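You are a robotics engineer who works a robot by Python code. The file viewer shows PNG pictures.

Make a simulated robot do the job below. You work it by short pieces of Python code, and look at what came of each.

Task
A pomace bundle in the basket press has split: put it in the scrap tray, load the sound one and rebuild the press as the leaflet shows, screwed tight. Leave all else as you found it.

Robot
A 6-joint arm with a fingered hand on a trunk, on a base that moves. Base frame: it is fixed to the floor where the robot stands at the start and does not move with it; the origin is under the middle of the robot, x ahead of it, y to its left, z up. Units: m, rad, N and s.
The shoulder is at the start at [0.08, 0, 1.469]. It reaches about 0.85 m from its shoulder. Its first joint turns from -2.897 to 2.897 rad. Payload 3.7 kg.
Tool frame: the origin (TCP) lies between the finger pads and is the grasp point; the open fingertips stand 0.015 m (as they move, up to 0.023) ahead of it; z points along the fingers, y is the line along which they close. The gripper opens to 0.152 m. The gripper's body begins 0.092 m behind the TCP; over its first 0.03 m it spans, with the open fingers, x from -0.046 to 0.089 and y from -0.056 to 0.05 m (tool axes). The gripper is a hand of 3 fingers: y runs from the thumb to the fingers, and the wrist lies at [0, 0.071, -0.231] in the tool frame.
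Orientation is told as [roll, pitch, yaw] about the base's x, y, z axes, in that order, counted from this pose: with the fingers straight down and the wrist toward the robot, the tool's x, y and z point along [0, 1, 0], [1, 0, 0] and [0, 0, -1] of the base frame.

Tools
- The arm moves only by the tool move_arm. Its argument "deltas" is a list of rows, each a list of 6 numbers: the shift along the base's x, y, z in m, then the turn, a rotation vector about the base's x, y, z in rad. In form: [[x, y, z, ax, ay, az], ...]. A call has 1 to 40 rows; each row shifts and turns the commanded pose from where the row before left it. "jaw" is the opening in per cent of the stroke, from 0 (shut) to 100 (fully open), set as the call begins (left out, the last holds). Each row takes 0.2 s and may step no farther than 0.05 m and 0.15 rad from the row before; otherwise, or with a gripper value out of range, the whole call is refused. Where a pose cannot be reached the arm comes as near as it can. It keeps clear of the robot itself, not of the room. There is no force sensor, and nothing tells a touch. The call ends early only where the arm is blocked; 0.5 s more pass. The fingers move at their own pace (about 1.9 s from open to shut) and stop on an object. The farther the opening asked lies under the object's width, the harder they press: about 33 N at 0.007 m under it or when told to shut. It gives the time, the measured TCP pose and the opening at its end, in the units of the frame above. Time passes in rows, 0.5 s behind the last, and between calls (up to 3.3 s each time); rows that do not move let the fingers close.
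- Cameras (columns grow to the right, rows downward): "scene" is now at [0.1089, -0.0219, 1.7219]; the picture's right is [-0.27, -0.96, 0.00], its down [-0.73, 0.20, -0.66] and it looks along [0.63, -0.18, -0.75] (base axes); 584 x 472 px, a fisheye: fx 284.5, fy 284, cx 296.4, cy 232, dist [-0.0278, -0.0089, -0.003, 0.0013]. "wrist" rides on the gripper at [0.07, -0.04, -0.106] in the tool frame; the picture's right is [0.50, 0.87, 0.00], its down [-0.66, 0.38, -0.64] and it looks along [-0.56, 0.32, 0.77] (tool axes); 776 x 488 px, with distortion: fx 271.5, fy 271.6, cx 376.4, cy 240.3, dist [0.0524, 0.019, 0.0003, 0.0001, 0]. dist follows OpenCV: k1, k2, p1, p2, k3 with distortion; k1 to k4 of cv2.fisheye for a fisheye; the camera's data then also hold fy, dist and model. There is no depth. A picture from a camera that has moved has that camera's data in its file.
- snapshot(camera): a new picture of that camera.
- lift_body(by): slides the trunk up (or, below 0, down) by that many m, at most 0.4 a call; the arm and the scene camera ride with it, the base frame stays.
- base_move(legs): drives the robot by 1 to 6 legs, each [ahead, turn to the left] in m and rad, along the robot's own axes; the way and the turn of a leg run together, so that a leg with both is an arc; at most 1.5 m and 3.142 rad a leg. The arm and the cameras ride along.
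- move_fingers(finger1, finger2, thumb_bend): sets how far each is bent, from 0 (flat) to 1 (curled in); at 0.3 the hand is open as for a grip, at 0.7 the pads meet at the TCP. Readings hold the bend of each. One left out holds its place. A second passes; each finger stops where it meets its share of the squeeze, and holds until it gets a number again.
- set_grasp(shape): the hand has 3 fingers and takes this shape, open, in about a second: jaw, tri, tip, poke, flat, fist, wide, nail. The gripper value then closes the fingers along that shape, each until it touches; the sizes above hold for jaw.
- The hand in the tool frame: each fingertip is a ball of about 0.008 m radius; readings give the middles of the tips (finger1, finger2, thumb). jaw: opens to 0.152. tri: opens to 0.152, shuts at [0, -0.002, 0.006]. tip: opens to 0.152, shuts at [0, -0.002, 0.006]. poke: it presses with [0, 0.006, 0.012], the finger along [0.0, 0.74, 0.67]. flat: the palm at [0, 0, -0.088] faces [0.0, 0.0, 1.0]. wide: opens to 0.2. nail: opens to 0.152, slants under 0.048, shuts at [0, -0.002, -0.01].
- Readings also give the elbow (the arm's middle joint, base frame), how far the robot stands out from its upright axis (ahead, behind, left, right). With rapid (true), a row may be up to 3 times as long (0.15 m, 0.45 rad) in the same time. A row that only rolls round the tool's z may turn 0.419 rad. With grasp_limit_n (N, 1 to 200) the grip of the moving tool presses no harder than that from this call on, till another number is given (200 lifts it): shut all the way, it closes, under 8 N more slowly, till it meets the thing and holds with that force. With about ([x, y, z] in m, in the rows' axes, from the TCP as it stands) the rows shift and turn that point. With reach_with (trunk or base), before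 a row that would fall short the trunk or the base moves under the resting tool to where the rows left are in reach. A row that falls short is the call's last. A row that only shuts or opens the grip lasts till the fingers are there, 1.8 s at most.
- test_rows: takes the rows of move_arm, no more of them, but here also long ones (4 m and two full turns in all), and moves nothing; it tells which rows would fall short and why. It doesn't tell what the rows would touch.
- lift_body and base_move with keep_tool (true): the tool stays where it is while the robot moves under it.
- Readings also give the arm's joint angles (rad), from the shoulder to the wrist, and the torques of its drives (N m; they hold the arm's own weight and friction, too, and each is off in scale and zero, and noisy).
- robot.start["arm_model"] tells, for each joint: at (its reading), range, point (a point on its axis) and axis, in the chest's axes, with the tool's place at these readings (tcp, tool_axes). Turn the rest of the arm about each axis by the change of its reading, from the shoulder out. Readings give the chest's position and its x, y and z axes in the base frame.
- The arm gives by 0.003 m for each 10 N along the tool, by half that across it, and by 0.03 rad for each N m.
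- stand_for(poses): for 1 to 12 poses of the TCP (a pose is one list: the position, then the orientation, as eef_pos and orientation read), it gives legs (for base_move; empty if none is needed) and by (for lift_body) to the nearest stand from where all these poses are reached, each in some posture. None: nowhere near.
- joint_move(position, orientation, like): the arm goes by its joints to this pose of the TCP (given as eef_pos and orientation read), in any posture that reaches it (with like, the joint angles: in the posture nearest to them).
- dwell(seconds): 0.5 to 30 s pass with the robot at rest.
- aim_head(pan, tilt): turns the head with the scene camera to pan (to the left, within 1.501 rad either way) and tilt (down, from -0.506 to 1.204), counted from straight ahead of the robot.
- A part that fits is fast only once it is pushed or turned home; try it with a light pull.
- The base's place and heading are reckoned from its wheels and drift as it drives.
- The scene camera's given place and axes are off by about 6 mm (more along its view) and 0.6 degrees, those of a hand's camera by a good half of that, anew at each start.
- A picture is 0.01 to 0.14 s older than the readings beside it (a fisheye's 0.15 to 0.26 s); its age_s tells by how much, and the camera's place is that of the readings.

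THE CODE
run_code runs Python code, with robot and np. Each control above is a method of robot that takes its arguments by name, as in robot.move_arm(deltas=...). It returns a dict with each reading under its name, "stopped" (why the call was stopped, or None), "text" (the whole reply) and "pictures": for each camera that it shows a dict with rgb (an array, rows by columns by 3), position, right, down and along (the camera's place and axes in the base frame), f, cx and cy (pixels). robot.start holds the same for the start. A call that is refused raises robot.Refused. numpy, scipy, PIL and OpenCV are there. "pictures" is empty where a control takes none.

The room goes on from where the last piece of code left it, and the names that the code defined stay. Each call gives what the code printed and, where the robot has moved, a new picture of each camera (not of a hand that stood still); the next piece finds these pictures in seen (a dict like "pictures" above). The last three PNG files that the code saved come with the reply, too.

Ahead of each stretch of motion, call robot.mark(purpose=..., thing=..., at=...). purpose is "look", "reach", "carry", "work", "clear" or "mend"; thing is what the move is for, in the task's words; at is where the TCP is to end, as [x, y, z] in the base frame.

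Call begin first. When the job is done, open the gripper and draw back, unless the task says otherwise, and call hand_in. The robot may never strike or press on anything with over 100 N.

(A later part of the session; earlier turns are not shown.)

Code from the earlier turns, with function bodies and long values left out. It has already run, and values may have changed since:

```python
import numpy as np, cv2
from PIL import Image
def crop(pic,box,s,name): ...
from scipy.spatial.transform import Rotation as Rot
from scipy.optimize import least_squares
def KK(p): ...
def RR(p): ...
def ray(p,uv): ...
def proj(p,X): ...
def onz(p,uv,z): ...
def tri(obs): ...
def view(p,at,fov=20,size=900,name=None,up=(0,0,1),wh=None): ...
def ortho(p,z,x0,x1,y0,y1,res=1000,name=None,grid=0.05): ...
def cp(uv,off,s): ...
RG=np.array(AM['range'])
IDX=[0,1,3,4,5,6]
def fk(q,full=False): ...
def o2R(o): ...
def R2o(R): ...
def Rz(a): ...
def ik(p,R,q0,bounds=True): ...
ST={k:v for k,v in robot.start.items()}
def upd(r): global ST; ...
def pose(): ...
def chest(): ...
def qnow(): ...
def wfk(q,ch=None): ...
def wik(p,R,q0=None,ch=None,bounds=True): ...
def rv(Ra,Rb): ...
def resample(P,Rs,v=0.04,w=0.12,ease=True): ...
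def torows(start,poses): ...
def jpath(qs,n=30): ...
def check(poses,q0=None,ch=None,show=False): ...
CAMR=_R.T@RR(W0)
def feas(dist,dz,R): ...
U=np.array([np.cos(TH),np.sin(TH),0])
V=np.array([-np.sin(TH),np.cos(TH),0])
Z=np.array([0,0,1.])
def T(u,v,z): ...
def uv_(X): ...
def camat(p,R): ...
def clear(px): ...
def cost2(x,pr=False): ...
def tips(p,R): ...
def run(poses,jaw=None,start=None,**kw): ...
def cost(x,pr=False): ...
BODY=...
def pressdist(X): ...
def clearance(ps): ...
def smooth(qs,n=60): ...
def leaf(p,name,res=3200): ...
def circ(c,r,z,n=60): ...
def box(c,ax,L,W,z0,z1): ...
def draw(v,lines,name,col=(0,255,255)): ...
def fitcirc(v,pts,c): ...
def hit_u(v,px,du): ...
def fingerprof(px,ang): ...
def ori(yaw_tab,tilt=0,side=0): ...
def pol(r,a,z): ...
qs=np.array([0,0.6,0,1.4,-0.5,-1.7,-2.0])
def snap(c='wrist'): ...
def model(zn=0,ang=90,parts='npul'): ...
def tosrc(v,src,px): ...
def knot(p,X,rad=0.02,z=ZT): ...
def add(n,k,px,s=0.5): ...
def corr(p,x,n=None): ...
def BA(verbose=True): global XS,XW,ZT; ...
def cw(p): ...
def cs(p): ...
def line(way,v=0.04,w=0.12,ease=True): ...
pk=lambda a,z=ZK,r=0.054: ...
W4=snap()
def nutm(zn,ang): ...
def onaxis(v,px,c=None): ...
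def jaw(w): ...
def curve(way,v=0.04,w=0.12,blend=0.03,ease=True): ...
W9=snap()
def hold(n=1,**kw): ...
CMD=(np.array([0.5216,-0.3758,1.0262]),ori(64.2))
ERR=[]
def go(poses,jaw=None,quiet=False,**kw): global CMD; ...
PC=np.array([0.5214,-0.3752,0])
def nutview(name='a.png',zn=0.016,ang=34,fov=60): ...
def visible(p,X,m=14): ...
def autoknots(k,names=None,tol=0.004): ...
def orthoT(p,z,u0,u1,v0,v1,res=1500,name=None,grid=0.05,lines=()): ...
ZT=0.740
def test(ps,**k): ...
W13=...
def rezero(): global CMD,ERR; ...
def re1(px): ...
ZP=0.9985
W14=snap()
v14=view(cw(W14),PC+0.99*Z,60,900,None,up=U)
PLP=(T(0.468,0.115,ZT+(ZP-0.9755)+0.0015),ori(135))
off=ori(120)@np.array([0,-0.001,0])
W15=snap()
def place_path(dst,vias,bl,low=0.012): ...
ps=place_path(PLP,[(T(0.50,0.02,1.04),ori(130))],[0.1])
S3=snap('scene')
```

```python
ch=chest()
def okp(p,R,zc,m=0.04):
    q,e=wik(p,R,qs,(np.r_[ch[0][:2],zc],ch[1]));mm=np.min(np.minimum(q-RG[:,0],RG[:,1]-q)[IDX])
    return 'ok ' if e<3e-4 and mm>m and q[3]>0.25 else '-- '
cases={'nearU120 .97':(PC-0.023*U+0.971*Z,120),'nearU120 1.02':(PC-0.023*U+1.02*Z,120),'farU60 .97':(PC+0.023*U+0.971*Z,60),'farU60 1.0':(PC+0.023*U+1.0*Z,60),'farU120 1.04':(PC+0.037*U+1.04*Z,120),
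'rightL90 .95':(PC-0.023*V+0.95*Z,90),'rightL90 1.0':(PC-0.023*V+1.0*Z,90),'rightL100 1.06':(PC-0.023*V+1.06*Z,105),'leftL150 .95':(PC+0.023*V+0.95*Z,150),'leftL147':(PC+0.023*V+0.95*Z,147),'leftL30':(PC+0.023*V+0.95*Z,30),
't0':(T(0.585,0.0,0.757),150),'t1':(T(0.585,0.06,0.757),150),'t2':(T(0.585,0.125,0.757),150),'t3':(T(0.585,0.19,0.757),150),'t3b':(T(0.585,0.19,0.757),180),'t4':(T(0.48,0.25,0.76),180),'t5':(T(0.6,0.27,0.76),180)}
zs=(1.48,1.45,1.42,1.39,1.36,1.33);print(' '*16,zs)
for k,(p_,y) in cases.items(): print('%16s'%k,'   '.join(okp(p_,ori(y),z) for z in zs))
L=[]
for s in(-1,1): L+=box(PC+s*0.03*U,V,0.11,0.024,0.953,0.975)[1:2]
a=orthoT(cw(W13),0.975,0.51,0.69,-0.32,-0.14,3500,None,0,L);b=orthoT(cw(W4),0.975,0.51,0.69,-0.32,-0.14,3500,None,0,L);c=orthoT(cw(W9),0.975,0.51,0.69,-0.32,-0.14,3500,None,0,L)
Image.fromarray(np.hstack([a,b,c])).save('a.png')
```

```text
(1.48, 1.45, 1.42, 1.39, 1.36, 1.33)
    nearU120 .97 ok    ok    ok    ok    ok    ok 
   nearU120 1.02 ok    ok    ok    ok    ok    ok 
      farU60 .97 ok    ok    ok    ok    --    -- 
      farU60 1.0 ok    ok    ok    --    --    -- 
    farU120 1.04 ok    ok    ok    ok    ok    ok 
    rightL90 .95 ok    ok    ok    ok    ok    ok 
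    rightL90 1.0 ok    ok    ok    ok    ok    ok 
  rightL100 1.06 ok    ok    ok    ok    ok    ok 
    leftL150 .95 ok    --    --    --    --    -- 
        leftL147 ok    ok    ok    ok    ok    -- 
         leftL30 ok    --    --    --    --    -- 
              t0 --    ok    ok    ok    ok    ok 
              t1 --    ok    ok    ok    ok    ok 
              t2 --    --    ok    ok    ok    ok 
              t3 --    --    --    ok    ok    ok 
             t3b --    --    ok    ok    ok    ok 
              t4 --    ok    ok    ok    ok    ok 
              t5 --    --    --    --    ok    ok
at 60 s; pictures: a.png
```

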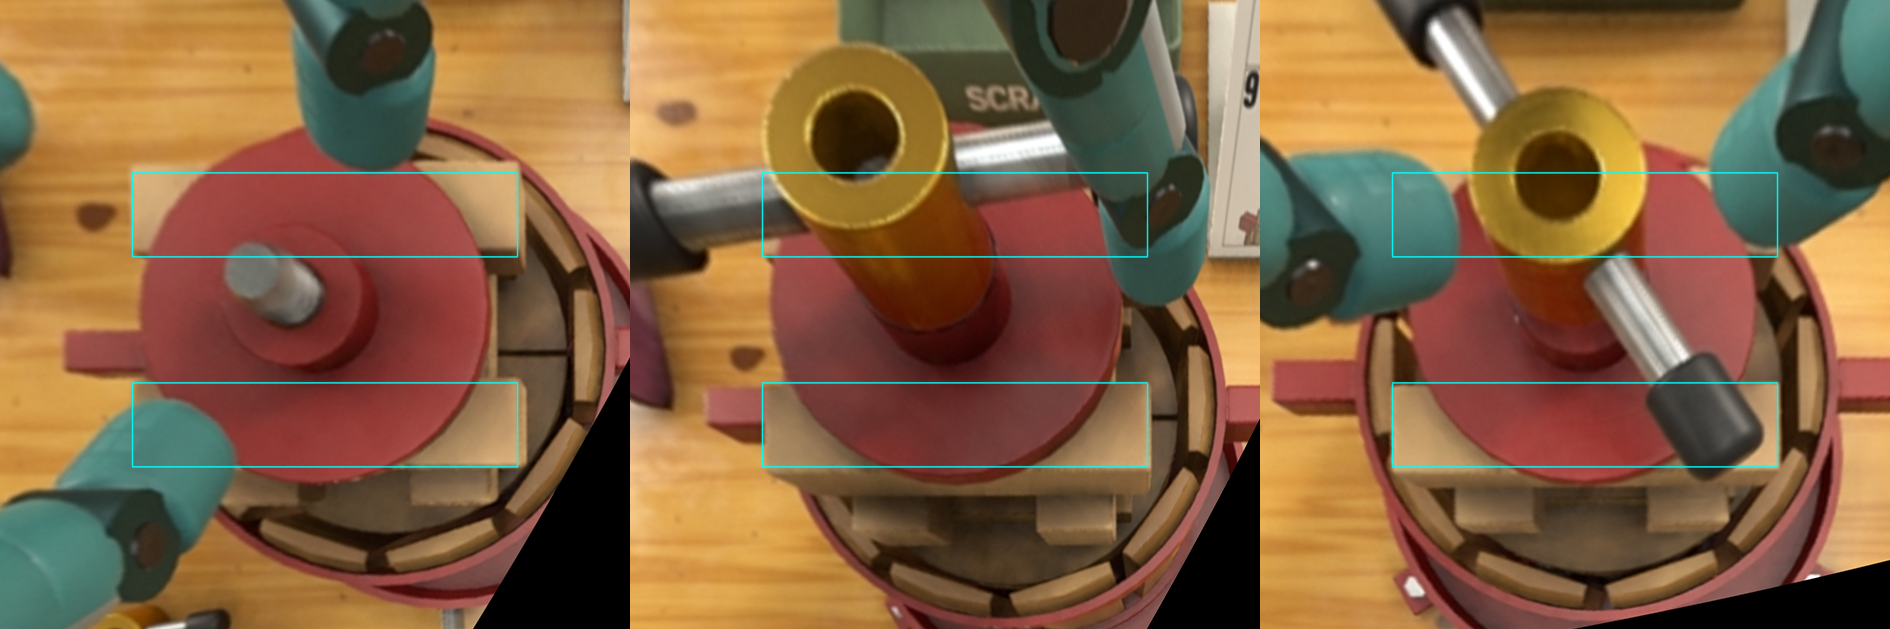

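```python
def dirv(a): return np.cos(np.radians(a))*U+np.sin(np.radians(a))*V
OFFB=0.0066
def blockgrip(c,single,yaw,z): return (np.r_[(c-OFFB*dirv(single))[:2],z],ori(yaw))
G={'UN':blockgrip(PC-0.030*U,180,120,0.971),'UF':blockgrip(PC+0.0305*U,0,60,0.971)}
PL={'UN':blockgrip(T(0.552,0.0,0),180,120,ZT+0.018),'UF':blockgrip(T(0.60,0.11,0),90,150,ZT+0.018)}
g=G['UN']
ps=curve([CMD,(CMD[0]+0.15*Z,CMD[1]),(T(0.52,-0.03,1.09),ori(128)),(g[0]+(0.065+0.06)*Z,g[1])],0.04,0.12,[0.06,0.1])
if test(ps):
    robot.mark(purpose='reach',thing='near upper block',at=list(map(float,g[0])))
    r=go(ps,jaw=jaw(0.06))
    z0=ST['chest position'][2]
    r=upd(robot.lift_body(by=-0.065));print(r['text'])
    CMD=(CMD[0]-0.065*Z,CMD[1]);print(pose()[0]-CMD[0])
    W16=snap()
    _=orthoT(cw(W16),0.975,0.50,0.70,-0.33,-0.13,4000,'a.png',0,L)
```

```text
16 rows; every row is in reach | q end [ 0.01  0.46  0.    1.85 -0.43 -1.72 -2.64] ikerr 0.0000 margin 0.109
t 63.8 uv [ 0.5755 -0.2351  1.0995] err mm [-0.4 -2.4  3.5] mrad [ 6. -3. -0.] w 0.0608 q [0.019, 0.466, 0.0, 1.845, -0.415, -1.723, -2.648] chest 1.468 tq [-0.8, 12.23, 0.45, 3.3, -0.52, 0.6, 0.04]
time_s: 65.2
eef_pos: [0.4985, -0.3725, 1.0348]
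orientation: [-0.004, -0.005, 1.839]
grip_width: 0.0608
shape: jaw
bend: [0.54, 0.54, 0.54]
fingertips: [[0.034, 0.0186, 0.0056], [-0.0343, 0.019, 0.0061], [-0.0001, -0.0382, 0.0063]]
joint angles: [0.017, 0.466, 0.0, 1.847, -0.417, -1.724, -2.648]
joint torques: [0.02, 12.38, 0.48, 3.02, -0.33, 0.59, 0.04]
elbow: [0.3054, -0.1808, 1.1115]
trunk travel left (down, up): [-0.764, 0.076]
robot x, y, heading: [0.0846, -0.0297, -0.601]
stands out: [0.601, 0.268, 0.304, 0.304]
chest position: [0.0856, -0.0276, 1.4033]
chest axes: [[0.8253, -0.5647, -0.0002], [0.5647, 0.8253, 0.0], [0.0002, -0.0001, 1.0]]
head pan, tilt: [-0.271, 0.853]
[-0.0002 -0.0032  0.0038]
at 65 s; pictures: scene, wrist, a.png
```

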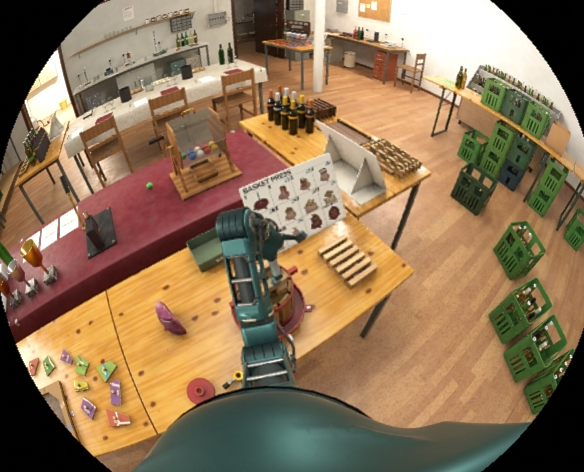

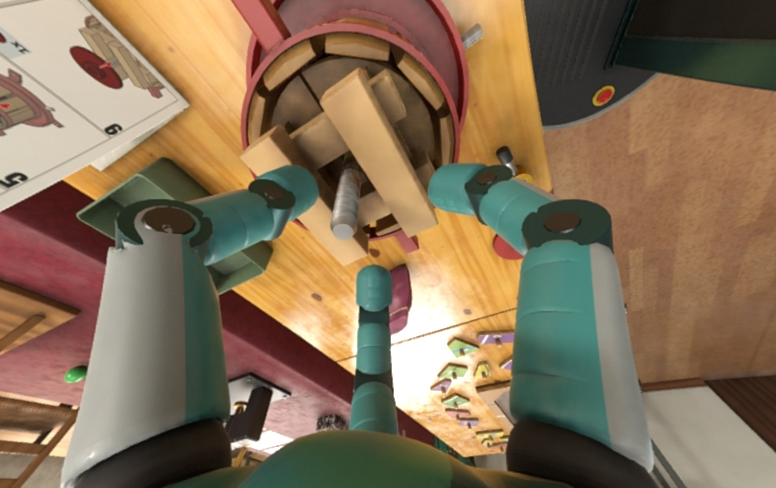

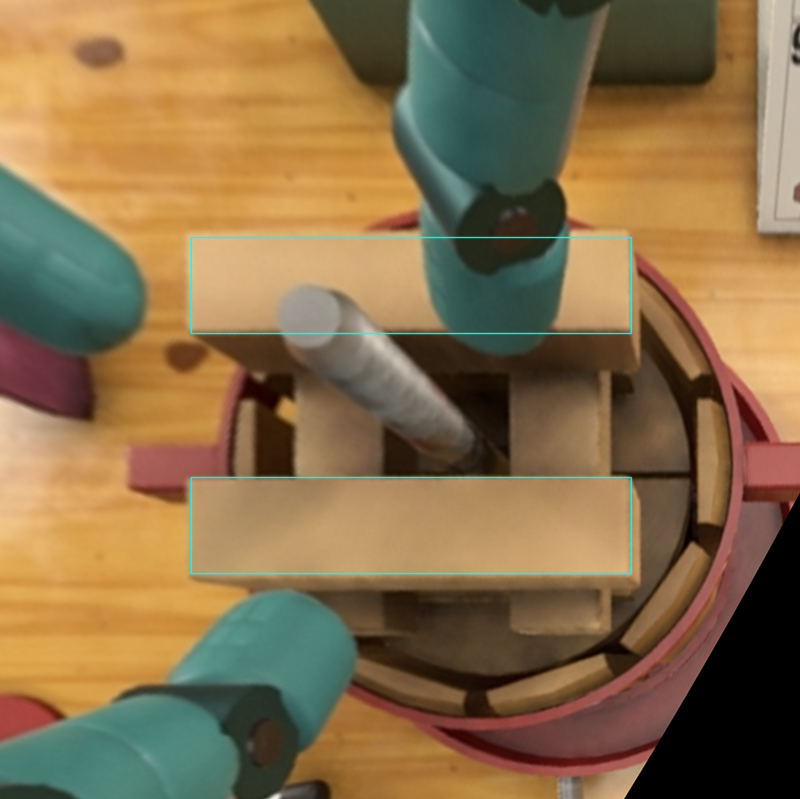

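```python
CAMP=np.array([0.0702,-0.0402,-0.1056])
def campose(w):
    R=RR(w)@CAMR.T;return w['position']-R@CAMP,R
p_,R_=pose();pc_,Rc_=campose(W16);pf,Rf,_=wfk(qnow())
print((p_-CMD[0])*1e3,(pc_-CMD[0])*1e3,(pf-CMD[0])*1e3)
print(rv(CMD[1],R_)*1e3,rv(CMD[1],Rc_)*1e3,rv(CMD[1],Rf)*1e3)
for i in range(3):
    w=snap();print((campose(w)[0]-CMD[0])*1e3)
print(np.round(np.array(ERR)*1e3,1))
```

```text
[-0.2453 -3.1589  3.8   ] [ 0.461  -3.87    2.1684] [-0.2397 -2.3698  3.379 ]
[ 5.8842 -2.5252 -2.3324] [ 3.7427 -0.9237 -1.8228] [ 5.9249 -3.1331  0.4016]
[ 0.461  -3.87    2.1684]
[ 0.461  -3.87    2.1684]
[ 0.461  -3.87    2.1684]
[[ 0.3 -0.4 -0.7  3.2 -0.2  2.7]
 [-0.9 -2.   1.1  1.2 -0.7  2.7]
 [-0.4  0.1  0.9  4.5  0.3 -2.1]
 [-0.4 -2.4  3.5  5.9 -2.5 -0.3]]
at 65 s; pictures: none, as the robot has not moved
```

```python
def meas(w=None):
    w=w or snap();a=pose();b=campose(w);c=wfk(qnow())[:2]
    p=0.4*a[0]+0.4*b[0]+0.2*c[0];R=Rot.from_rotvec(0.4*rv(a[1],b[1])+0.2*rv(a[1],c[1])).as_matrix()@a[1]
    return p,R
def sync(gain=0.85):
    global CMD
    w=snap();p,R=meas(w)
    CMD=(CMD[0]+gain*(p-CMD[0]),Rot.from_rotvec(gain*rv(CMD[1],R)).as_matrix()@CMD[1])
    # picture with the fused pose
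    M=R@CAMR;w2=dict(w);w2.update(position=p+R@CAMP,right=M[:,0],down=M[:,1],along=M[:,2])
    return cw(w2)
_=sync()
g=G['UN']
r=go(line([CMD,(g[0]+0.03*Z,g[1]),g],0.025))
r=hold(jaw=jaw(0.028),grasp_limit_n=20)
w=sync();_=orthoT(w,0.975,0.50,0.70,-0.33,-0.13,4000,'a.png',0,L)
```

```text
t 66.3 uv [ 0.5764 -0.2331  0.971 ] err mm [ 1.  -0.7  0. ] mrad [-0.  5. -1.] w 0.0608 q [0.007, 0.375, 0.0, 1.731, -0.426, -1.541, -2.562] chest 1.403 tq [-0.37, 11.39, 0.5, 3.65, -0.54, 0.59, 0.03]
t 67.6 w 0.0342 tips [[0.0253, 0.0152, 0.0071], [-0.0131, 0.0072, 0.0021], [-0.0003, -0.015, 0.0008]] bend [0.59, 0.69, 0.63] pos [0.4997, -0.3698, 0.9714] tq [0.14, 12.33, 0.53, 3.53, -0.47, 0.4, -0.03]
at 68 s; pictures: scene, wrist, a.png
```

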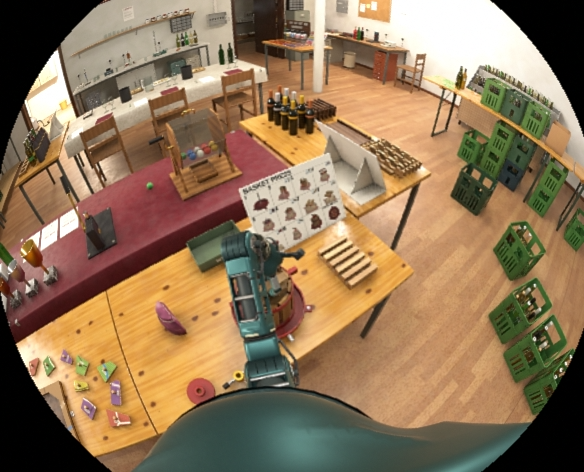

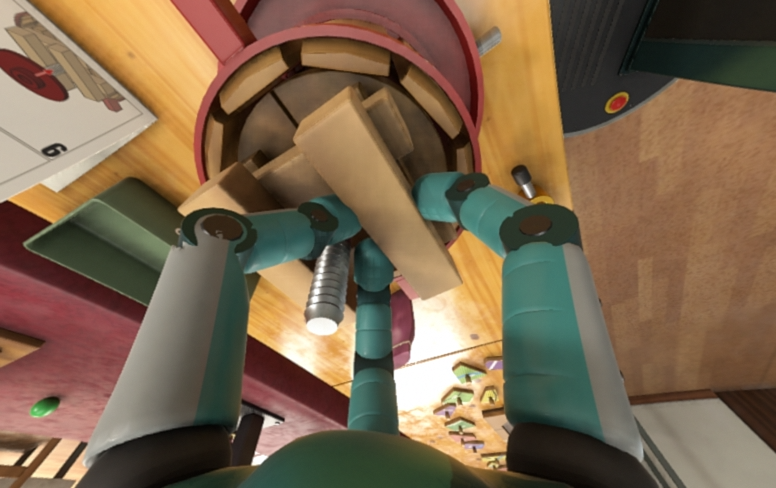

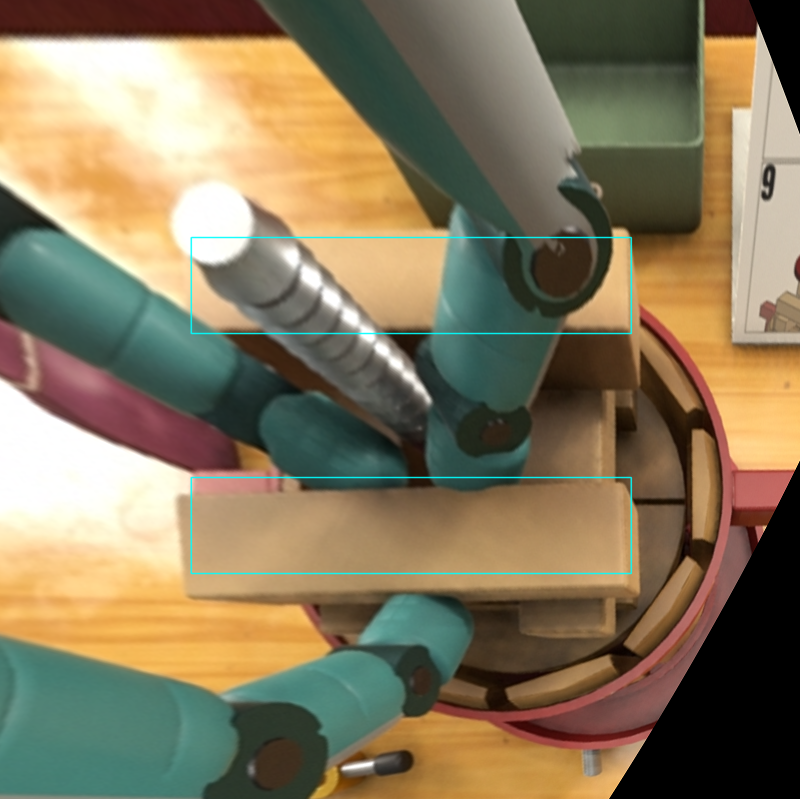

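```python
d=PL['UN']
ps=curve([CMD,(CMD[0]+0.045*Z,CMD[1]),(T(0.545,-0.02,1.02),d[1]),(d[0]+0.1*Z,d[1]),(d[0]+0.02*Z,d[1])],0.04,0.12,[0.02,0.07,0.03])
print([np.round(uv_(p),3) for p,R in ps])
if test(ps):
    robot.mark(purpose='carry',thing='near upper block to the table',at=list(map(float,d[0])))
    r=go(ps);print(ST['fingertips'])
    w=sync();Image.fromarray(cv2.resize(w['rgb'][60:340,230:530],None,fx=4,fy=4,interpolation=cv2.INTER_CUBIC)).save('a.png')
```

```text
[array([ 0.576, -0.233,  0.991]), array([ 0.573, -0.212,  1.017]), array([ 0.567, -0.173,  1.017]), array([ 0.562, -0.134,  1.018]), array([ 0.556, -0.095,  1.019]), array([ 0.551, -0.056,  1.014]), array([ 0.549, -0.025,  0.991]), array([ 0.551, -0.012,  0.954]), array([ 0.554, -0.007,  0.915]), array([ 0.557, -0.002,  0.876]), array([ 0.559, -0.   ,  0.837]), array([ 0.559, -0.   ,  0.798]), array([ 0.559, -0.   ,  0.778])]
13 rows; every row is in reach | q end [-0.6   0.24  0.    1.18 -0.7  -1.29 -1.68] ikerr 0.0000 margin 0.090
t 70.7 uv [0.5559 0.0029 0.7789] err mm [-1.9  3.5  0.9] mrad [-2.  1. -1.] w 0.0335 q [-0.611, 0.237, 0.0, 1.197, -0.702, -1.3, -1.682] chest 1.403 tq [-0.19, 9.49, 0.58, 3.59, -0.9, 0.0, -0.04]
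[[0.0249, 0.0144, 0.0059], [-0.0119, 0.0064, 0.0024], [0.0003, -0.0138, 0.0013]]
at 71 s; pictures: scene, wrist, a.png
```

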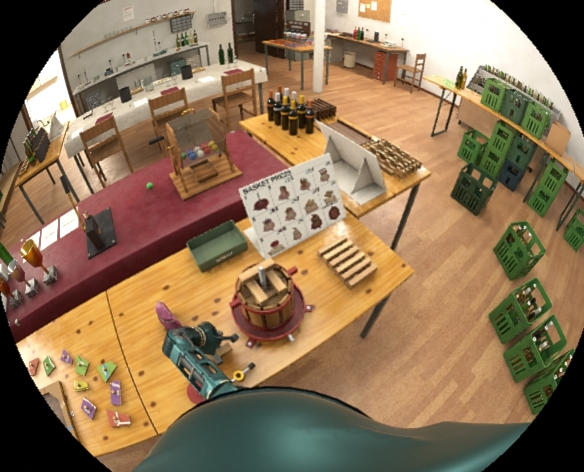

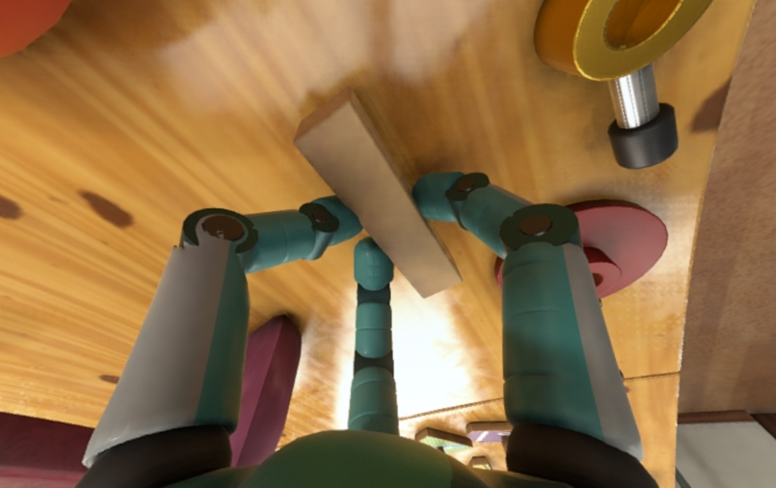

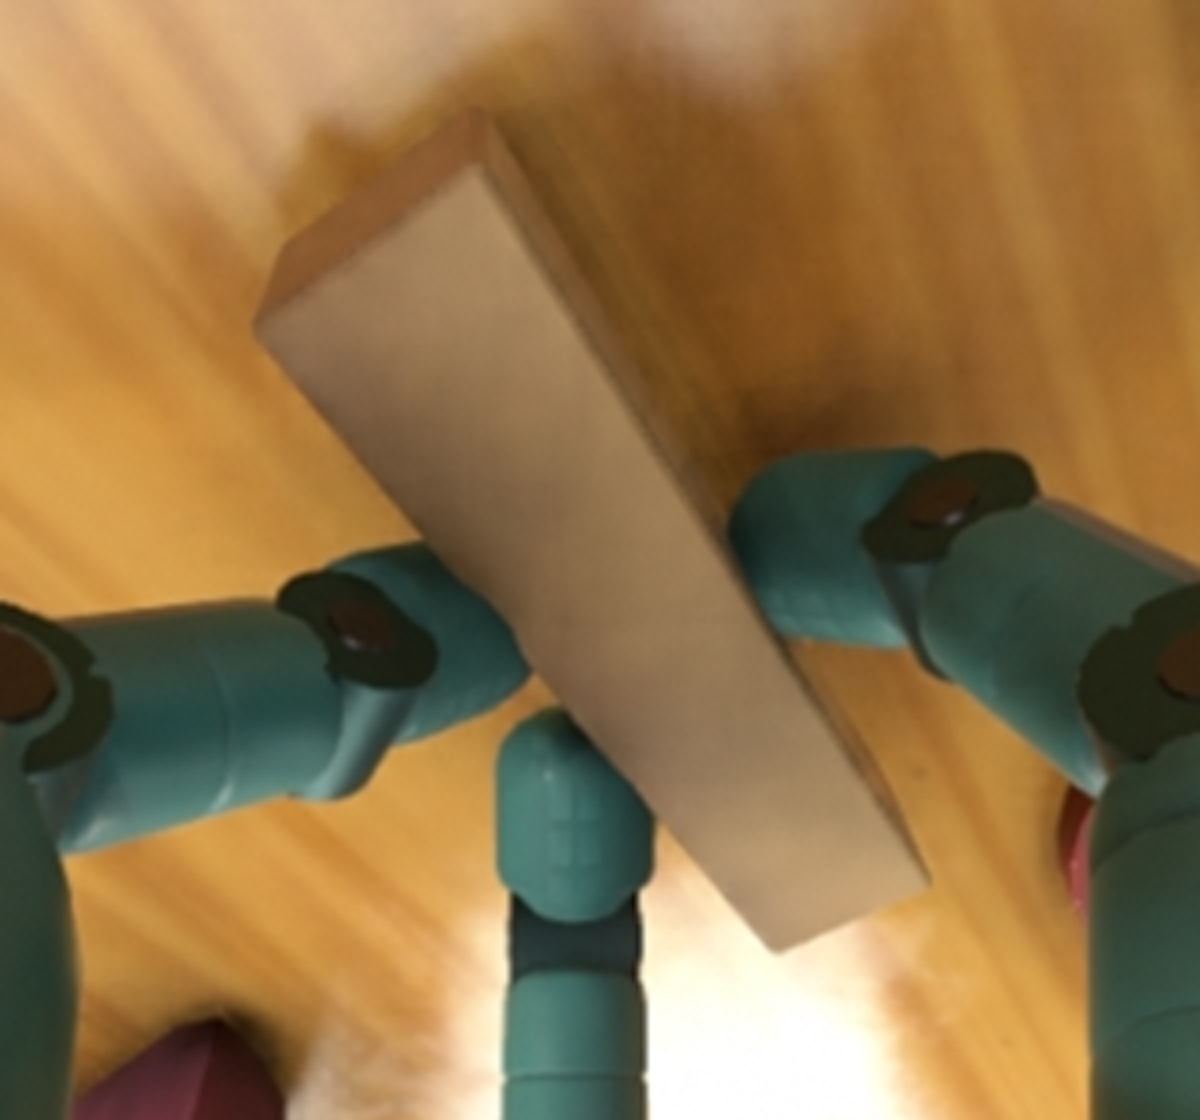

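```python
def fitbox(w,obs,c0,ax0,dims=(0.11,0.024,0.022)):
    "obs: {(sx,sy,sz):pixel}; x = long axis"
    R0_=np.array([ax0,np.cross(Z,ax0),Z]).T;K=np.array(list(obs))*np.array(dims)/2;px=np.array(list(obs.values()))
    def f(x): return np.r_[(proj(w,x[:3]+K@(Rot.from_rotvec(x[3:]).as_matrix()@R0_).T)-px).ravel(),x[3:]*1.0]
    s=least_squares(f,np.r_[c0,0,0,0]);R=Rot.from_rotvec(s.x[3:]).as_matrix()@R0_
    allc=s.x[:3]+np.array([[a,b,c] for a in(-1,1) for b in(-1,1) for c in(-1,1)])*np.array(dims)/2@R.T
    print('centre',uv_(s.x[:3]),'turn about long/cross/z deg',np.degrees(R0_.T@s.x[3:]).round(1),'res',np.abs(s.fun[:-3]).max().round(2),'lowest',allc[:,2].min().round(4))
    return s.x[:3],R,allc
c4=lambda a:cp(a,(230,60),4)
c,Rb,allc=fitbox(w,{(-1,-1,1):c4((255,328)),(-1,1,1):c4((480,160)),(1,1,1):c4((932,883)),(1,-1,1):c4((778,954)),(-1,-1,-1):c4((286,240)),(-1,1,-1):c4((483,103))},T(0.55,0,0.77),V)
print(uv_(c-CMD[0]),allc[:,2].min()-CMD[0][2])
```

```text
centre [0.5443 0.0026 0.7734] turn about long/cross/z deg [-3.4  3.2  1.4] res 0.92 lowest 0.7586
[-0.0123  0.0011 -0.005 ] -0.019716039087486537
at 71 s; pictures: none, as the robot has not moved
```

```python
d=(np.r_[CMD[0][:2],ZT+0.0175],CMD[1]);PL['UN']=d
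r=go([(d[0]+0.008*Z,d[1]),(d[0]+0.002*Z,d[1]),d])
robot.mark(purpose='clear',thing='near upper block',at=list(map(float,d[0]+0.1*Z)))
r=hold(jaw=jaw(0.06));WB={'UN':sync()}
g=G['UF']
ps=curve([CMD,(CMD[0]+0.14*Z,CMD[1]),(T(0.585,-0.08,1.07),ori(105)),(g[0]+0.085*Z,ori(85)),(g[0]+0.05*Z,ori(72))],0.04,0.12,[0.06,0.08,0.02])
print([round(float(pressdist(p+BODY@R.T).min()),3) for p,R in ps])
print([(np.round(uv_(p),2),round(np.degrees(R2o(R)[2])+14.5)) for p,R in ps])
test(ps)
```

```text
t 71.5 uv [0.5577 0.0015 0.7609] err mm [ 1.  -0.3  3.4] mrad [ 0. -5. -2.] w 0.0335 q [-0.607, 0.262, 0.0, 1.086, -0.719, -1.232, -1.623] chest 1.403 tq [-0.56, 7.54, 0.6, 1.52, -0.39, -0.04, -0.01]
t 72.8 w 0.0599 tips [[0.0327, 0.0188, 0.0061], [-0.0334, 0.0191, 0.0058], [0.0011, -0.0386, 0.0059]] bend [0.54, 0.54, 0.54] pos [0.5388, -0.1374, 0.7584] tq [-0.13, 9.91, 0.59, 3.37, -0.78, 0.04, 0.02]
[0.046, 0.046, 0.046, 0.04, 0.028, 0.014, 0.043, 0.02, 0.013, 0.022, 0.021, 0.017, 0.007, 0.004, 0.005]
[(array([0.56, 0.  , 0.78]), 120), (array([0.56, 0.  , 0.82]), 120), (array([0.56, 0.  , 0.85]), 120), (array([ 0.56, -0.  ,  0.89]), 119), (array([ 0.56, -0.01,  0.93]), 117), (array([ 0.57, -0.03,  0.96]), 114), (array([ 0.57, -0.05,  1.  ]), 111), (array([ 0.58, -0.07,  1.03]), 108), (array([ 0.59, -0.1 ,  1.05]), 103), (array([ 0.6 , -0.13,  1.06]), 98), (array([ 0.61, -0.17,  1.06]), 93), (array([ 0.62, -0.21,  1.06]), 88), (array([ 0.62, -0.23,  1.05]), 82), (array([ 0.62, -0.23,  1.03]), 75), (array([ 0.62, -0.23,  1.02]), 72)]
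15 rows; would fall short: row 9 (row 9: joint 5 at its end (1 is at the shoulder); short by 0.008 m and 0.017 rad; another posture of the arm reaches the last pose; with reach_with the robot looks for a place from which the rows are in reach) | q end [-0.08  0.7   0.    1.33 -0.76 -1.95 -1.85] ikerr 0.0053 margin 0.000
at 73 s; pictures: scene, wrist
```

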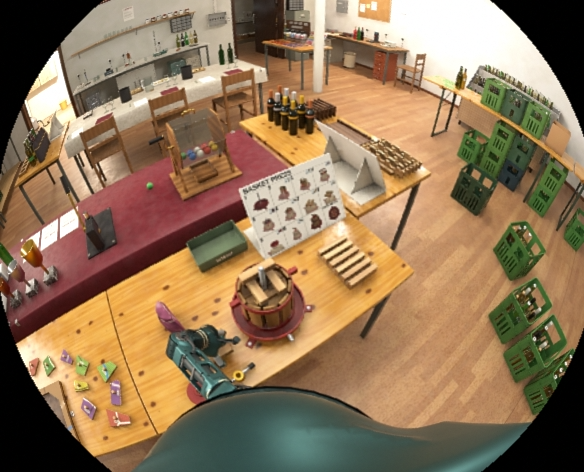

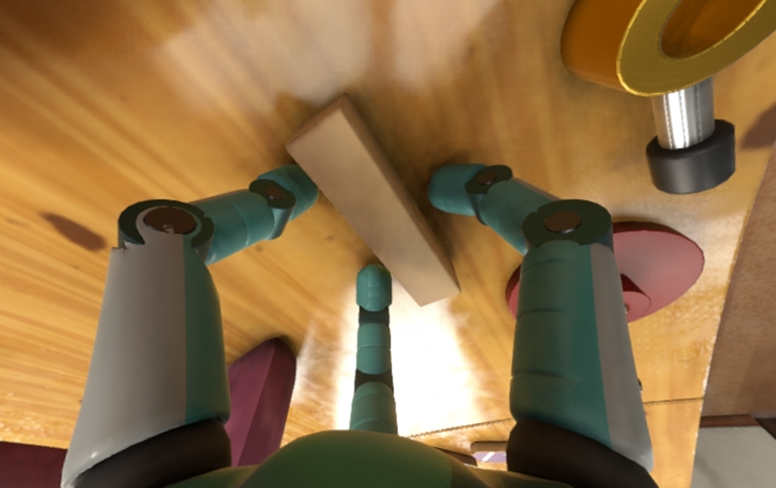

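```python
def handpts(w):
    "spheres (x,y,z,r) of the hand in the tool frame at opening w"
    r=w/2+0.008;f=(r-0.008)/0.076
    k1=(0.047+f*0.021,-0.043-0.007*f);k2=(0.028+f*0.051,-0.012-0.005*f)
    ch_=[(r,0.006,0.009),(k2[0],k2[1],0.0105),(k1[0],k1[1],0.011),(0.036,-0.095,0.012)];o=[]
    for a in (30,150,270):
        e=np.array([np.cos(np.radians(a)),np.sin(np.radians(a))])
        for A,B in zip(ch_[:-1],ch_[1:]):
            for t in np.linspace(0,1,5):
                x=np.array(A)*(1-t)+np.array(B)*t;o.append([*(e*x[0]),x[1],x[2]])
    o+=[[0,0,-0.135,0.048],[0.072,-0.042,-0.115,0.02],[0.05,-0.03,-0.13,0.015],[0,0.02,-0.17,0.045],[0,0.071,-0.231,0.055]]
    o+=[[0.03*np.cos(a),0.03*np.sin(a),-0.108,0.018] for a in np.arange(8)*np.pi/4]
    return np.array(o)
TOP=0.975
def cyl(X,c,r,z): return np.hypot(np.maximum(np.linalg.norm((X-c)[:,:2],axis=1)-r,0),np.maximum(X[:,2]-z,0))
def boxd(X,c,ax,L,W,z):
    d=X-c;a=np.abs(d@ax)-L/2;b=np.abs(d@np.cross(Z,ax))-W/2
    return np.sqrt(np.maximum(a,0)**2+np.maximum(b,0)**2+np.maximum(X[:,2]-z,0)**2)
BUN=True
def clr(ps,w=0.06,extra=None):
    H=handpts(w)
    if extra is not None: H=np.vstack([H,extra])
    o=[]
    for p,R in ps:
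        X=p+H[:,:3]@R.T
        d=[cyl(X,PC,0.007,1.0165),cyl(X,PC,0.07,TOP),np.minimum(np.minimum(cyl(X,PC,0.088,0.927),boxd(X,PC,V,0.24,0.016,0.925)),cyl(X,PC,0.13,0.80)),boxd(X,T(0.745,0.095,0),dirv(14),0.13,0.06,0.875) if BUN else X[:,0]*0+1]
        o.append([np.min(x-H[:,3]) for x in d])
    o=np.round(np.array(o)*1e3).astype(int)
    for n,c in zip(('spindle','stack','basket','bundle'),o.T): print('%8s'%n,np.minimum(c,99))
for z in (0.971,0.99,1.01,1.03,1.05,1.065):
    print(z,[y for y in range(50,130,5) if check([(np.r_[g[0][:2],z],ori(y))],qs)[2]>0.03][0])
gz=lambda z:np.r_[g[0][:2],z]
ps=curve([CMD,(CMD[0]+0.16*Z,ori(122)),(T(0.60,-0.06,1.06),ori(120)),(gz(1.058),ori(100)),(gz(1.02),ori(76))],0.04,0.12,[0.06,0.08,0.02])
clr(ps);test(ps)
```

```text
0.971 55
0.99 60
1.01 70
1.03 75
1.05 80
1.065 80
 spindle [99 99 99 99 99 99 99 99 99 73 45 33 28 18 11  9 11]
   stack [92 91 90 92 98 91 85 80 73 69 69 68 65 56 46 35 30]
  basket [49 56 56 55 56 61 72 90 99 99 99 99 99 99 94 83 78]
  bundle [91 91 94 99 99 99 99 99 99 99 99 99 99 99 99 99 99]
17 rows; every row is in reach | q end [-0.08  0.69  0.    1.36 -0.75 -1.91 -1.91] ikerr 0.0000 margin 0.085
at 73 s; pictures: scene, wrist
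```

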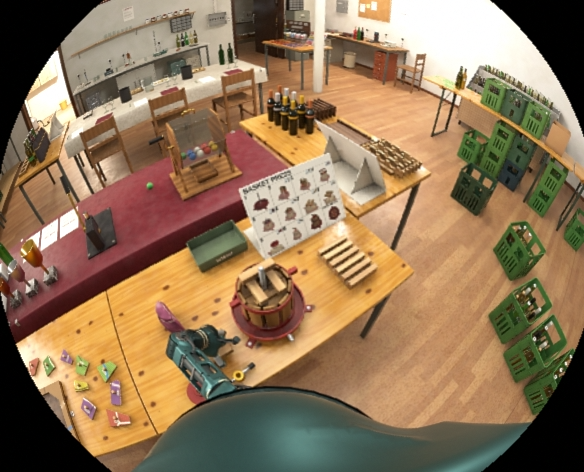

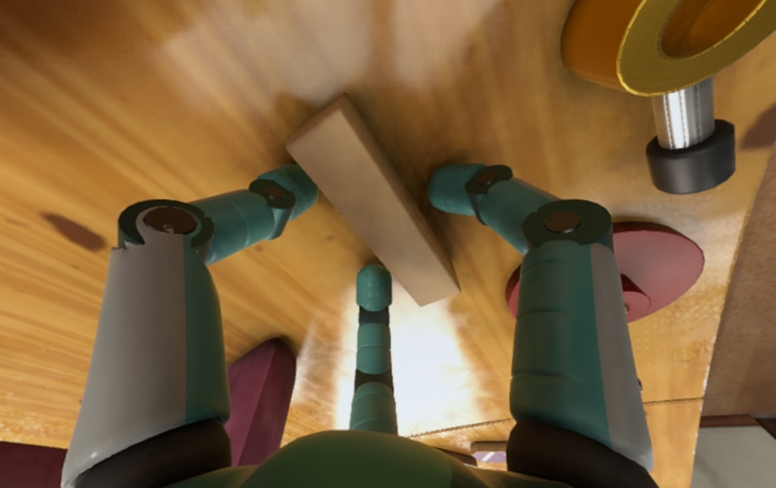

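```python
robot.mark(purpose='reach',thing='far upper block',at=list(map(float,g[0])))
r=go(ps);w=sync()
ps=line([CMD,(gz(1.006),ori(68)),(gz(0.991),ori(60.5)),g],0.02,0.1);clr(ps[:3])
if test(ps):
    r=go(ps);w=sync()
    r=upd(robot.move_fingers(finger1=0.62,finger2=0.64,thumb_bend=0.62));print(ST['time_s'],ST['fingertips'],ST['bend'],ST['grip_width'])
    w=sync();_=orthoT(w,0.975,0.50,0.70,-0.33,-0.13,4000,'a.png',0,L)
```

```text
t 76.6 uv [ 0.6242 -0.2344  1.0179] err mm [ 1.1 -2.  -2.1] mrad [-3. -2. -2.] w 0.0595 q [-0.075, 0.689, 0.0, 1.349, -0.75, -1.904, -1.902] chest 1.404 tq [-0.32, 15.64, 0.6, 3.07, -0.79, 0.14, 0.02]
 spindle [11 14 16]
   stack [24 16  5]
  basket [72 64 53]
  bundle [99 99 99]
5 rows; every row is in reach | q end [-0.07  0.71  0.    1.12 -0.73 -1.93 -1.55] ikerr 0.0000 margin 0.043
t 77.9 uv [ 0.622  -0.2316  0.9707] err mm [-0.3  1.2 -0.3] mrad [ 0. -1.  5.] w 0.0595 q [-0.072, 0.71, 0.0, 1.126, -0.726, -1.929, -1.559] chest 1.404 tq [-0.09, 15.04, 0.42, 3.39, -0.69, 0.07, 0.01]
79.1 [[0.0205, 0.0113, 0.0056], [-0.0225, 0.0128, 0.0082], [-0.0005, -0.0236, 0.0061]] [0.62, 0.6, 0.62] 0.0258
at 79 s; pictures: scene, wrist, a.png
```

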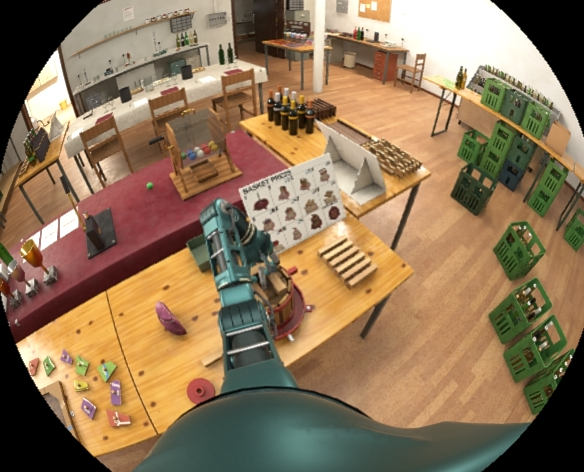

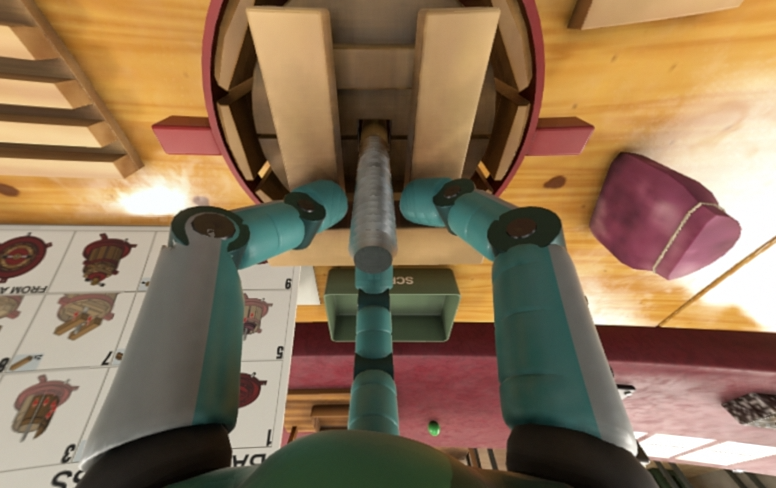

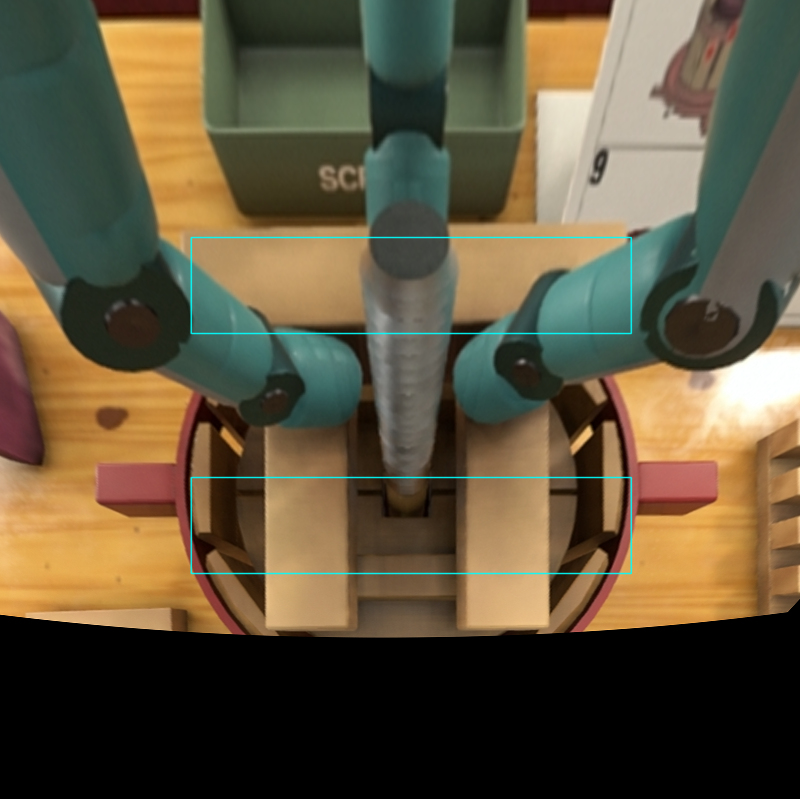

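```python
def blockpts(single_tool,off=0.0066):
    e=np.array([np.cos(np.radians(single_tool)),np.sin(np.radians(single_tool)),0]);n=np.cross(Z,e)
    return np.array([[*(e*off+n*t+Z*0.007),0.0135] for t in np.linspace(-0.047,0.047,12)])
d=PL['UF'];d=(np.r_[d[0][:2],ZT+0.0195],d[1]);PL['UF']=d
ps=curve([CMD,(gz(0.99)+0.004*U,ori(61)),(gz(1.055)+0.012*U,ori(88)),(T(0.61,-0.02,1.05),ori(130)),(d[0]+0.17*Z-0.01*U,ori(150)),(d[0]+0.012*Z,d[1])],0.04,0.12,[0.01,0.02,0.07,0.05])+[(d[0]+0.004*Z,d[1]),d]
clr(ps,0.036,blockpts(150))
if test(ps):
    robot.mark(purpose='carry',thing='far upper block to the table',at=list(map(float,d[0])))
    r=go(ps);print(ST['fingertips'])
```

```text
spindle [10  9  7 13 25 33 48 72 99 99 99 99 99 99 99 99 99 99 99 99 99 99]
   stack [-6 13 28 44 56 59 58 63 76 96 99 99 99 99 99 99 99 99 99 99 99 99]
  basket [42 61 76 92 99 99 99 99 99 99 99 99 99 99 99 99 99 99 99 99 99 99]
  bundle [99 99 99 99 99 99 99 99 99 99 99 99 99 84 57 29 20 18 15 14 14 14]
22 rows; every row is in reach | q end [-0.78  0.43  0.    0.81 -0.71 -0.93 -1.84] ikerr 0.0000 margin 0.057
t 84.0 uv [0.6002 0.1036 0.7603] err mm [0.2 0.1 0.8] mrad [ 6. -5.  1.] w 0.0209 q [-0.773, 0.428, 0.0, 0.822, -0.705, -0.927, -1.845] chest 1.402 tq [-0.41, 11.17, 0.44, 2.61, -0.15, 0.52, 0.15]
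[[0.0172, 0.0096, 0.0046], [-0.024, 0.0138, 0.0088], [0.0001, -0.0208, 0.0037]]
at 84 s; pictures: scene, wrist
```

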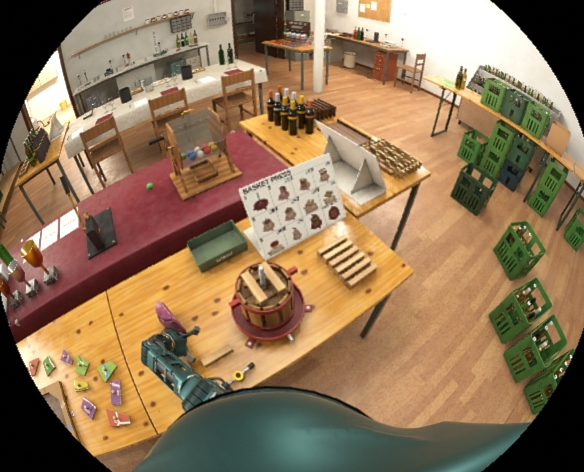

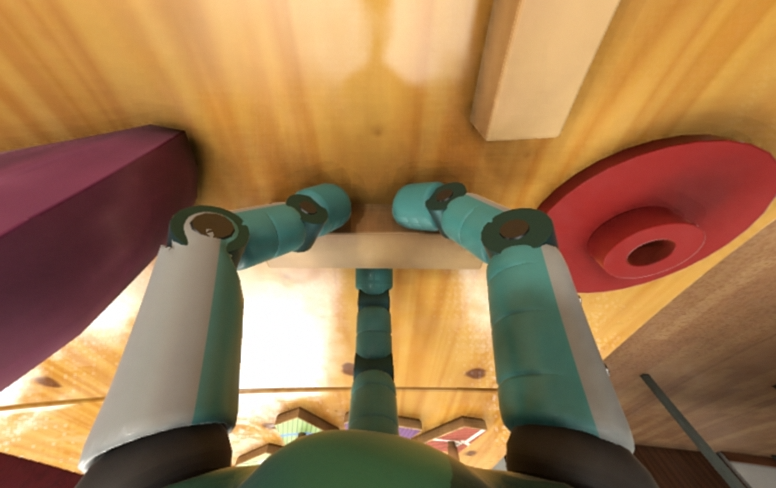

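```python
robot.mark(purpose='clear',thing='far upper block',at=list(map(float,CMD[0]+0.1*Z)))
r=hold(jaw=jaw(0.06));WB['UF']=sync()
TOP=0.953
G['LR']=blockgrip(PC-0.030*V,270,90,0.949);g=G['LR']
ps=curve([CMD,(CMD[0]+0.17*Z,CMD[1]),(T(0.60,-0.04,1.06),ori(125)),(gz(1.062),ori(105)),(gz(1.005),ori(90))],0.04,0.12,[0.06,0.08,0.025])
clr(ps)
if test(ps):
    robot.mark(purpose='reach',thing='right lower block',at=list(map(float,g[0])))
    r=go(ps);w=sync();W17=w
    LL=[]
    for s in(-1,1): LL+=box(PC+s*0.03*V,U,0.11,0.024,0.931,0.953)[1:2]
    _=orthoT(w,0.953,0.50,0.70,-0.33,-0.13,4500,'a.png',0,LL)
```

```text
t 84.6 w 0.0325 tips [[0.0173, 0.0105, 0.0052], [-0.0262, 0.0144, 0.008], [0.0, -0.0227, 0.0047]] bend [0.64, 0.58, 0.61] pos [0.6071, -0.0496, 0.7589] tq [-1.14, 12.4, 0.45, 2.88, -0.61, 0.25, 0.09]
 spindle [99 99 99 99 99 99 99 99 99 99 99 69 40 31 38 21 16 17]
   stack [99 99 99 99 99 99 99 99 99 99 99 93 93 93 93 74 49 37]
  basket [99 99 99 99 99 99 99 99 99 99 99 99 99 99 99 99 75 63]
  bundle [23 23 27 38 60 88 99 99 99 99 99 99 99 99 99 99 99 99]
18 rows; every row is in reach | q end [-0.01  0.58  0.    1.52 -0.67 -1.77 -2.16] ikerr 0.0000 margin 0.085
t 88.8 uv [ 0.5986 -0.255   1.0063] err mm [0.2 1.1 1.3] mrad [ 2.  6. -1.] w 0.0601 q [-0.01, 0.579, 0.0, 1.511, -0.668, -1.773, -2.155] chest 1.403 tq [-0.81, 13.69, 0.42, 3.4, -0.78, 0.26, -0.04]
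at 89 s; pictures: scene, wrist, a.png
```

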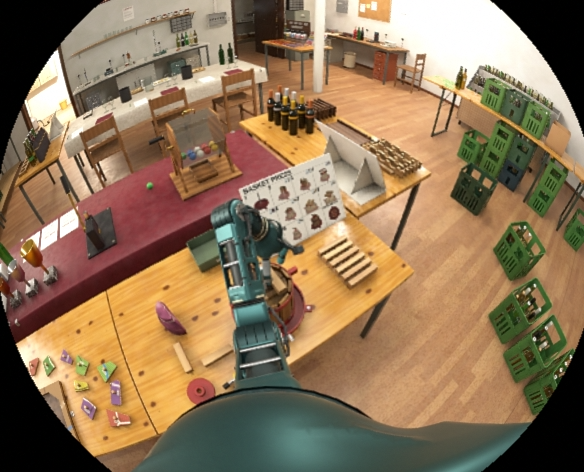

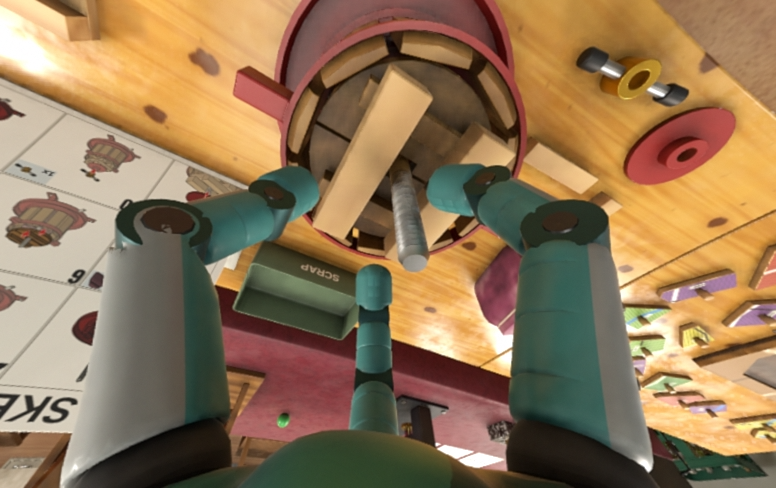

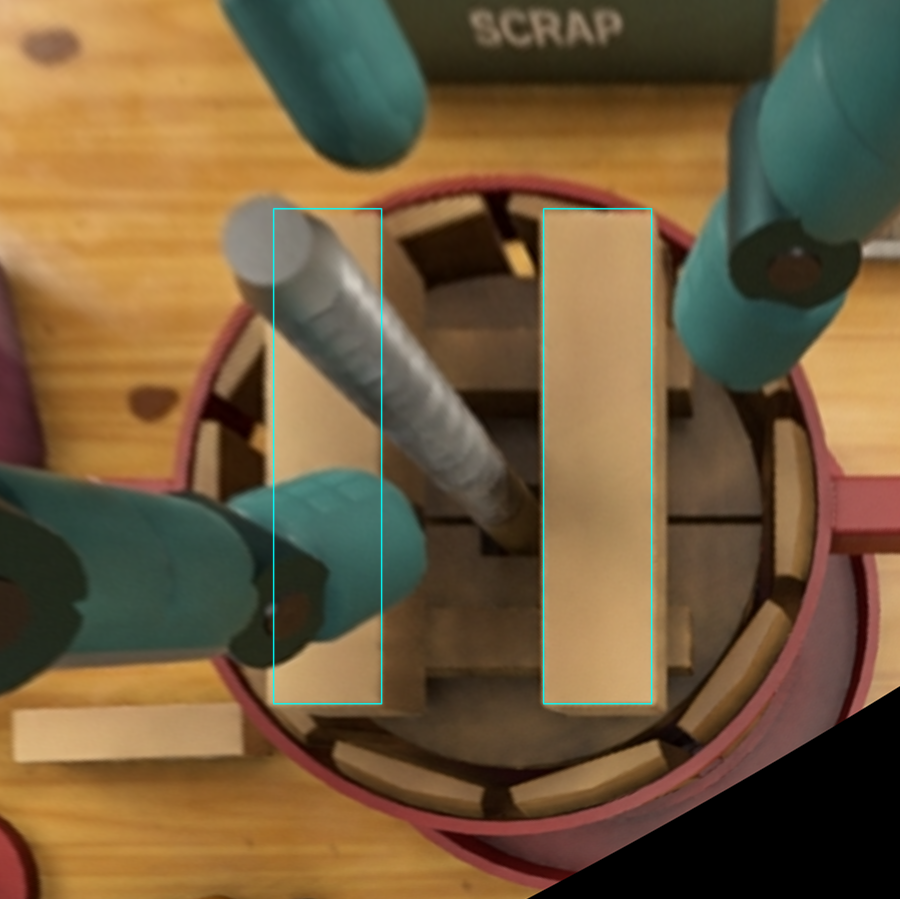

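```python
def fingers(f1,f2,th):
    r=upd(robot.move_fingers(finger1=f1,finger2=f2,thumb_bend=th));t=np.array(ST['fingertips'])
    print('t',ST['time_s'],'tips r',np.hypot(t[:,0],t[:,1]).round(4),'z',t[:,2],'bend',ST['bend'],'w',ST['grip_width']);return r
def release(w=0.06):
    for i in range(3):
        r=upd(robot.move_arm(deltas=[[0]*6]*(1 if i else 2),jaw=jaw(w)))
        if ST['grip_width']>w-0.008: break
    t=np.array(ST['fingertips']);print('t',ST['time_s'],'open',ST['grip_width'],np.hypot(t[:,0],t[:,1]).round(4),i)
r=go(line([CMD,g],0.022));w=sync()
r=fingers(0.62,0.62,0.635);w=sync()
_=orthoT(w,0.953,0.50,0.70,-0.33,-0.13,4500,'a.png',0,LL)
d=blockgrip(T(0.625,-0.008,0),345,165,ZT+0.019);PL['LR']=d
ps=curve([CMD,(gz(0.975)-0.003*V,ori(90)),(gz(1.058)-0.008*V,ori(100)),(T(0.62,-0.04,1.05),ori(140)),(d[0]+0.18*Z,ori(163)),(d[0]+0.012*Z,d[1])],0.04,0.12,[0.01,0.015,0.06,0.05])+[(d[0]+0.004*Z,d[1]),d]
clr(ps,0.036,blockpts(270));test(ps)
```

```text
t 90.1 uv [ 0.5992 -0.2565  0.946 ] err mm [ 0.4 -0.5 -3. ] mrad [-3. -0.  3.] w 0.0601 q [-0.009, 0.522, 0.0, 1.382, -0.656, -1.618, -2.04] chest 1.403 tq [-0.49, 13.49, 0.57, 3.33, -0.79, 0.37, 0.04]
t 91.3 tips r [0.0249 0.025  0.0252] z [0.007  0.0068 0.0082] bend [0.61, 0.61, 0.63] w 0.0279
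 spindle [10 10 20 20 23 43 68 97 99 99 99 99 99 99 99 99 99 99 99]
   stack [-7 32 72 83 82 81 80 87 91 90 87 91 87 67 61 62 62 62 62]
  basket [19 58 98 99 99 99 99 99 95 79 59 44 46 46 27 22 23 23 23]
  bundle [99 99 99 99 99 99 99 99 99 99 99 71 46 39 40 40 40 40 40]
19 rows; every row is in reach | q end [-0.46  0.33  0.    0.98 -0.38 -0.68 -2.54] ikerr 0.0000 margin 0.177
at 91 s; pictures: scene, wrist, a.png
```

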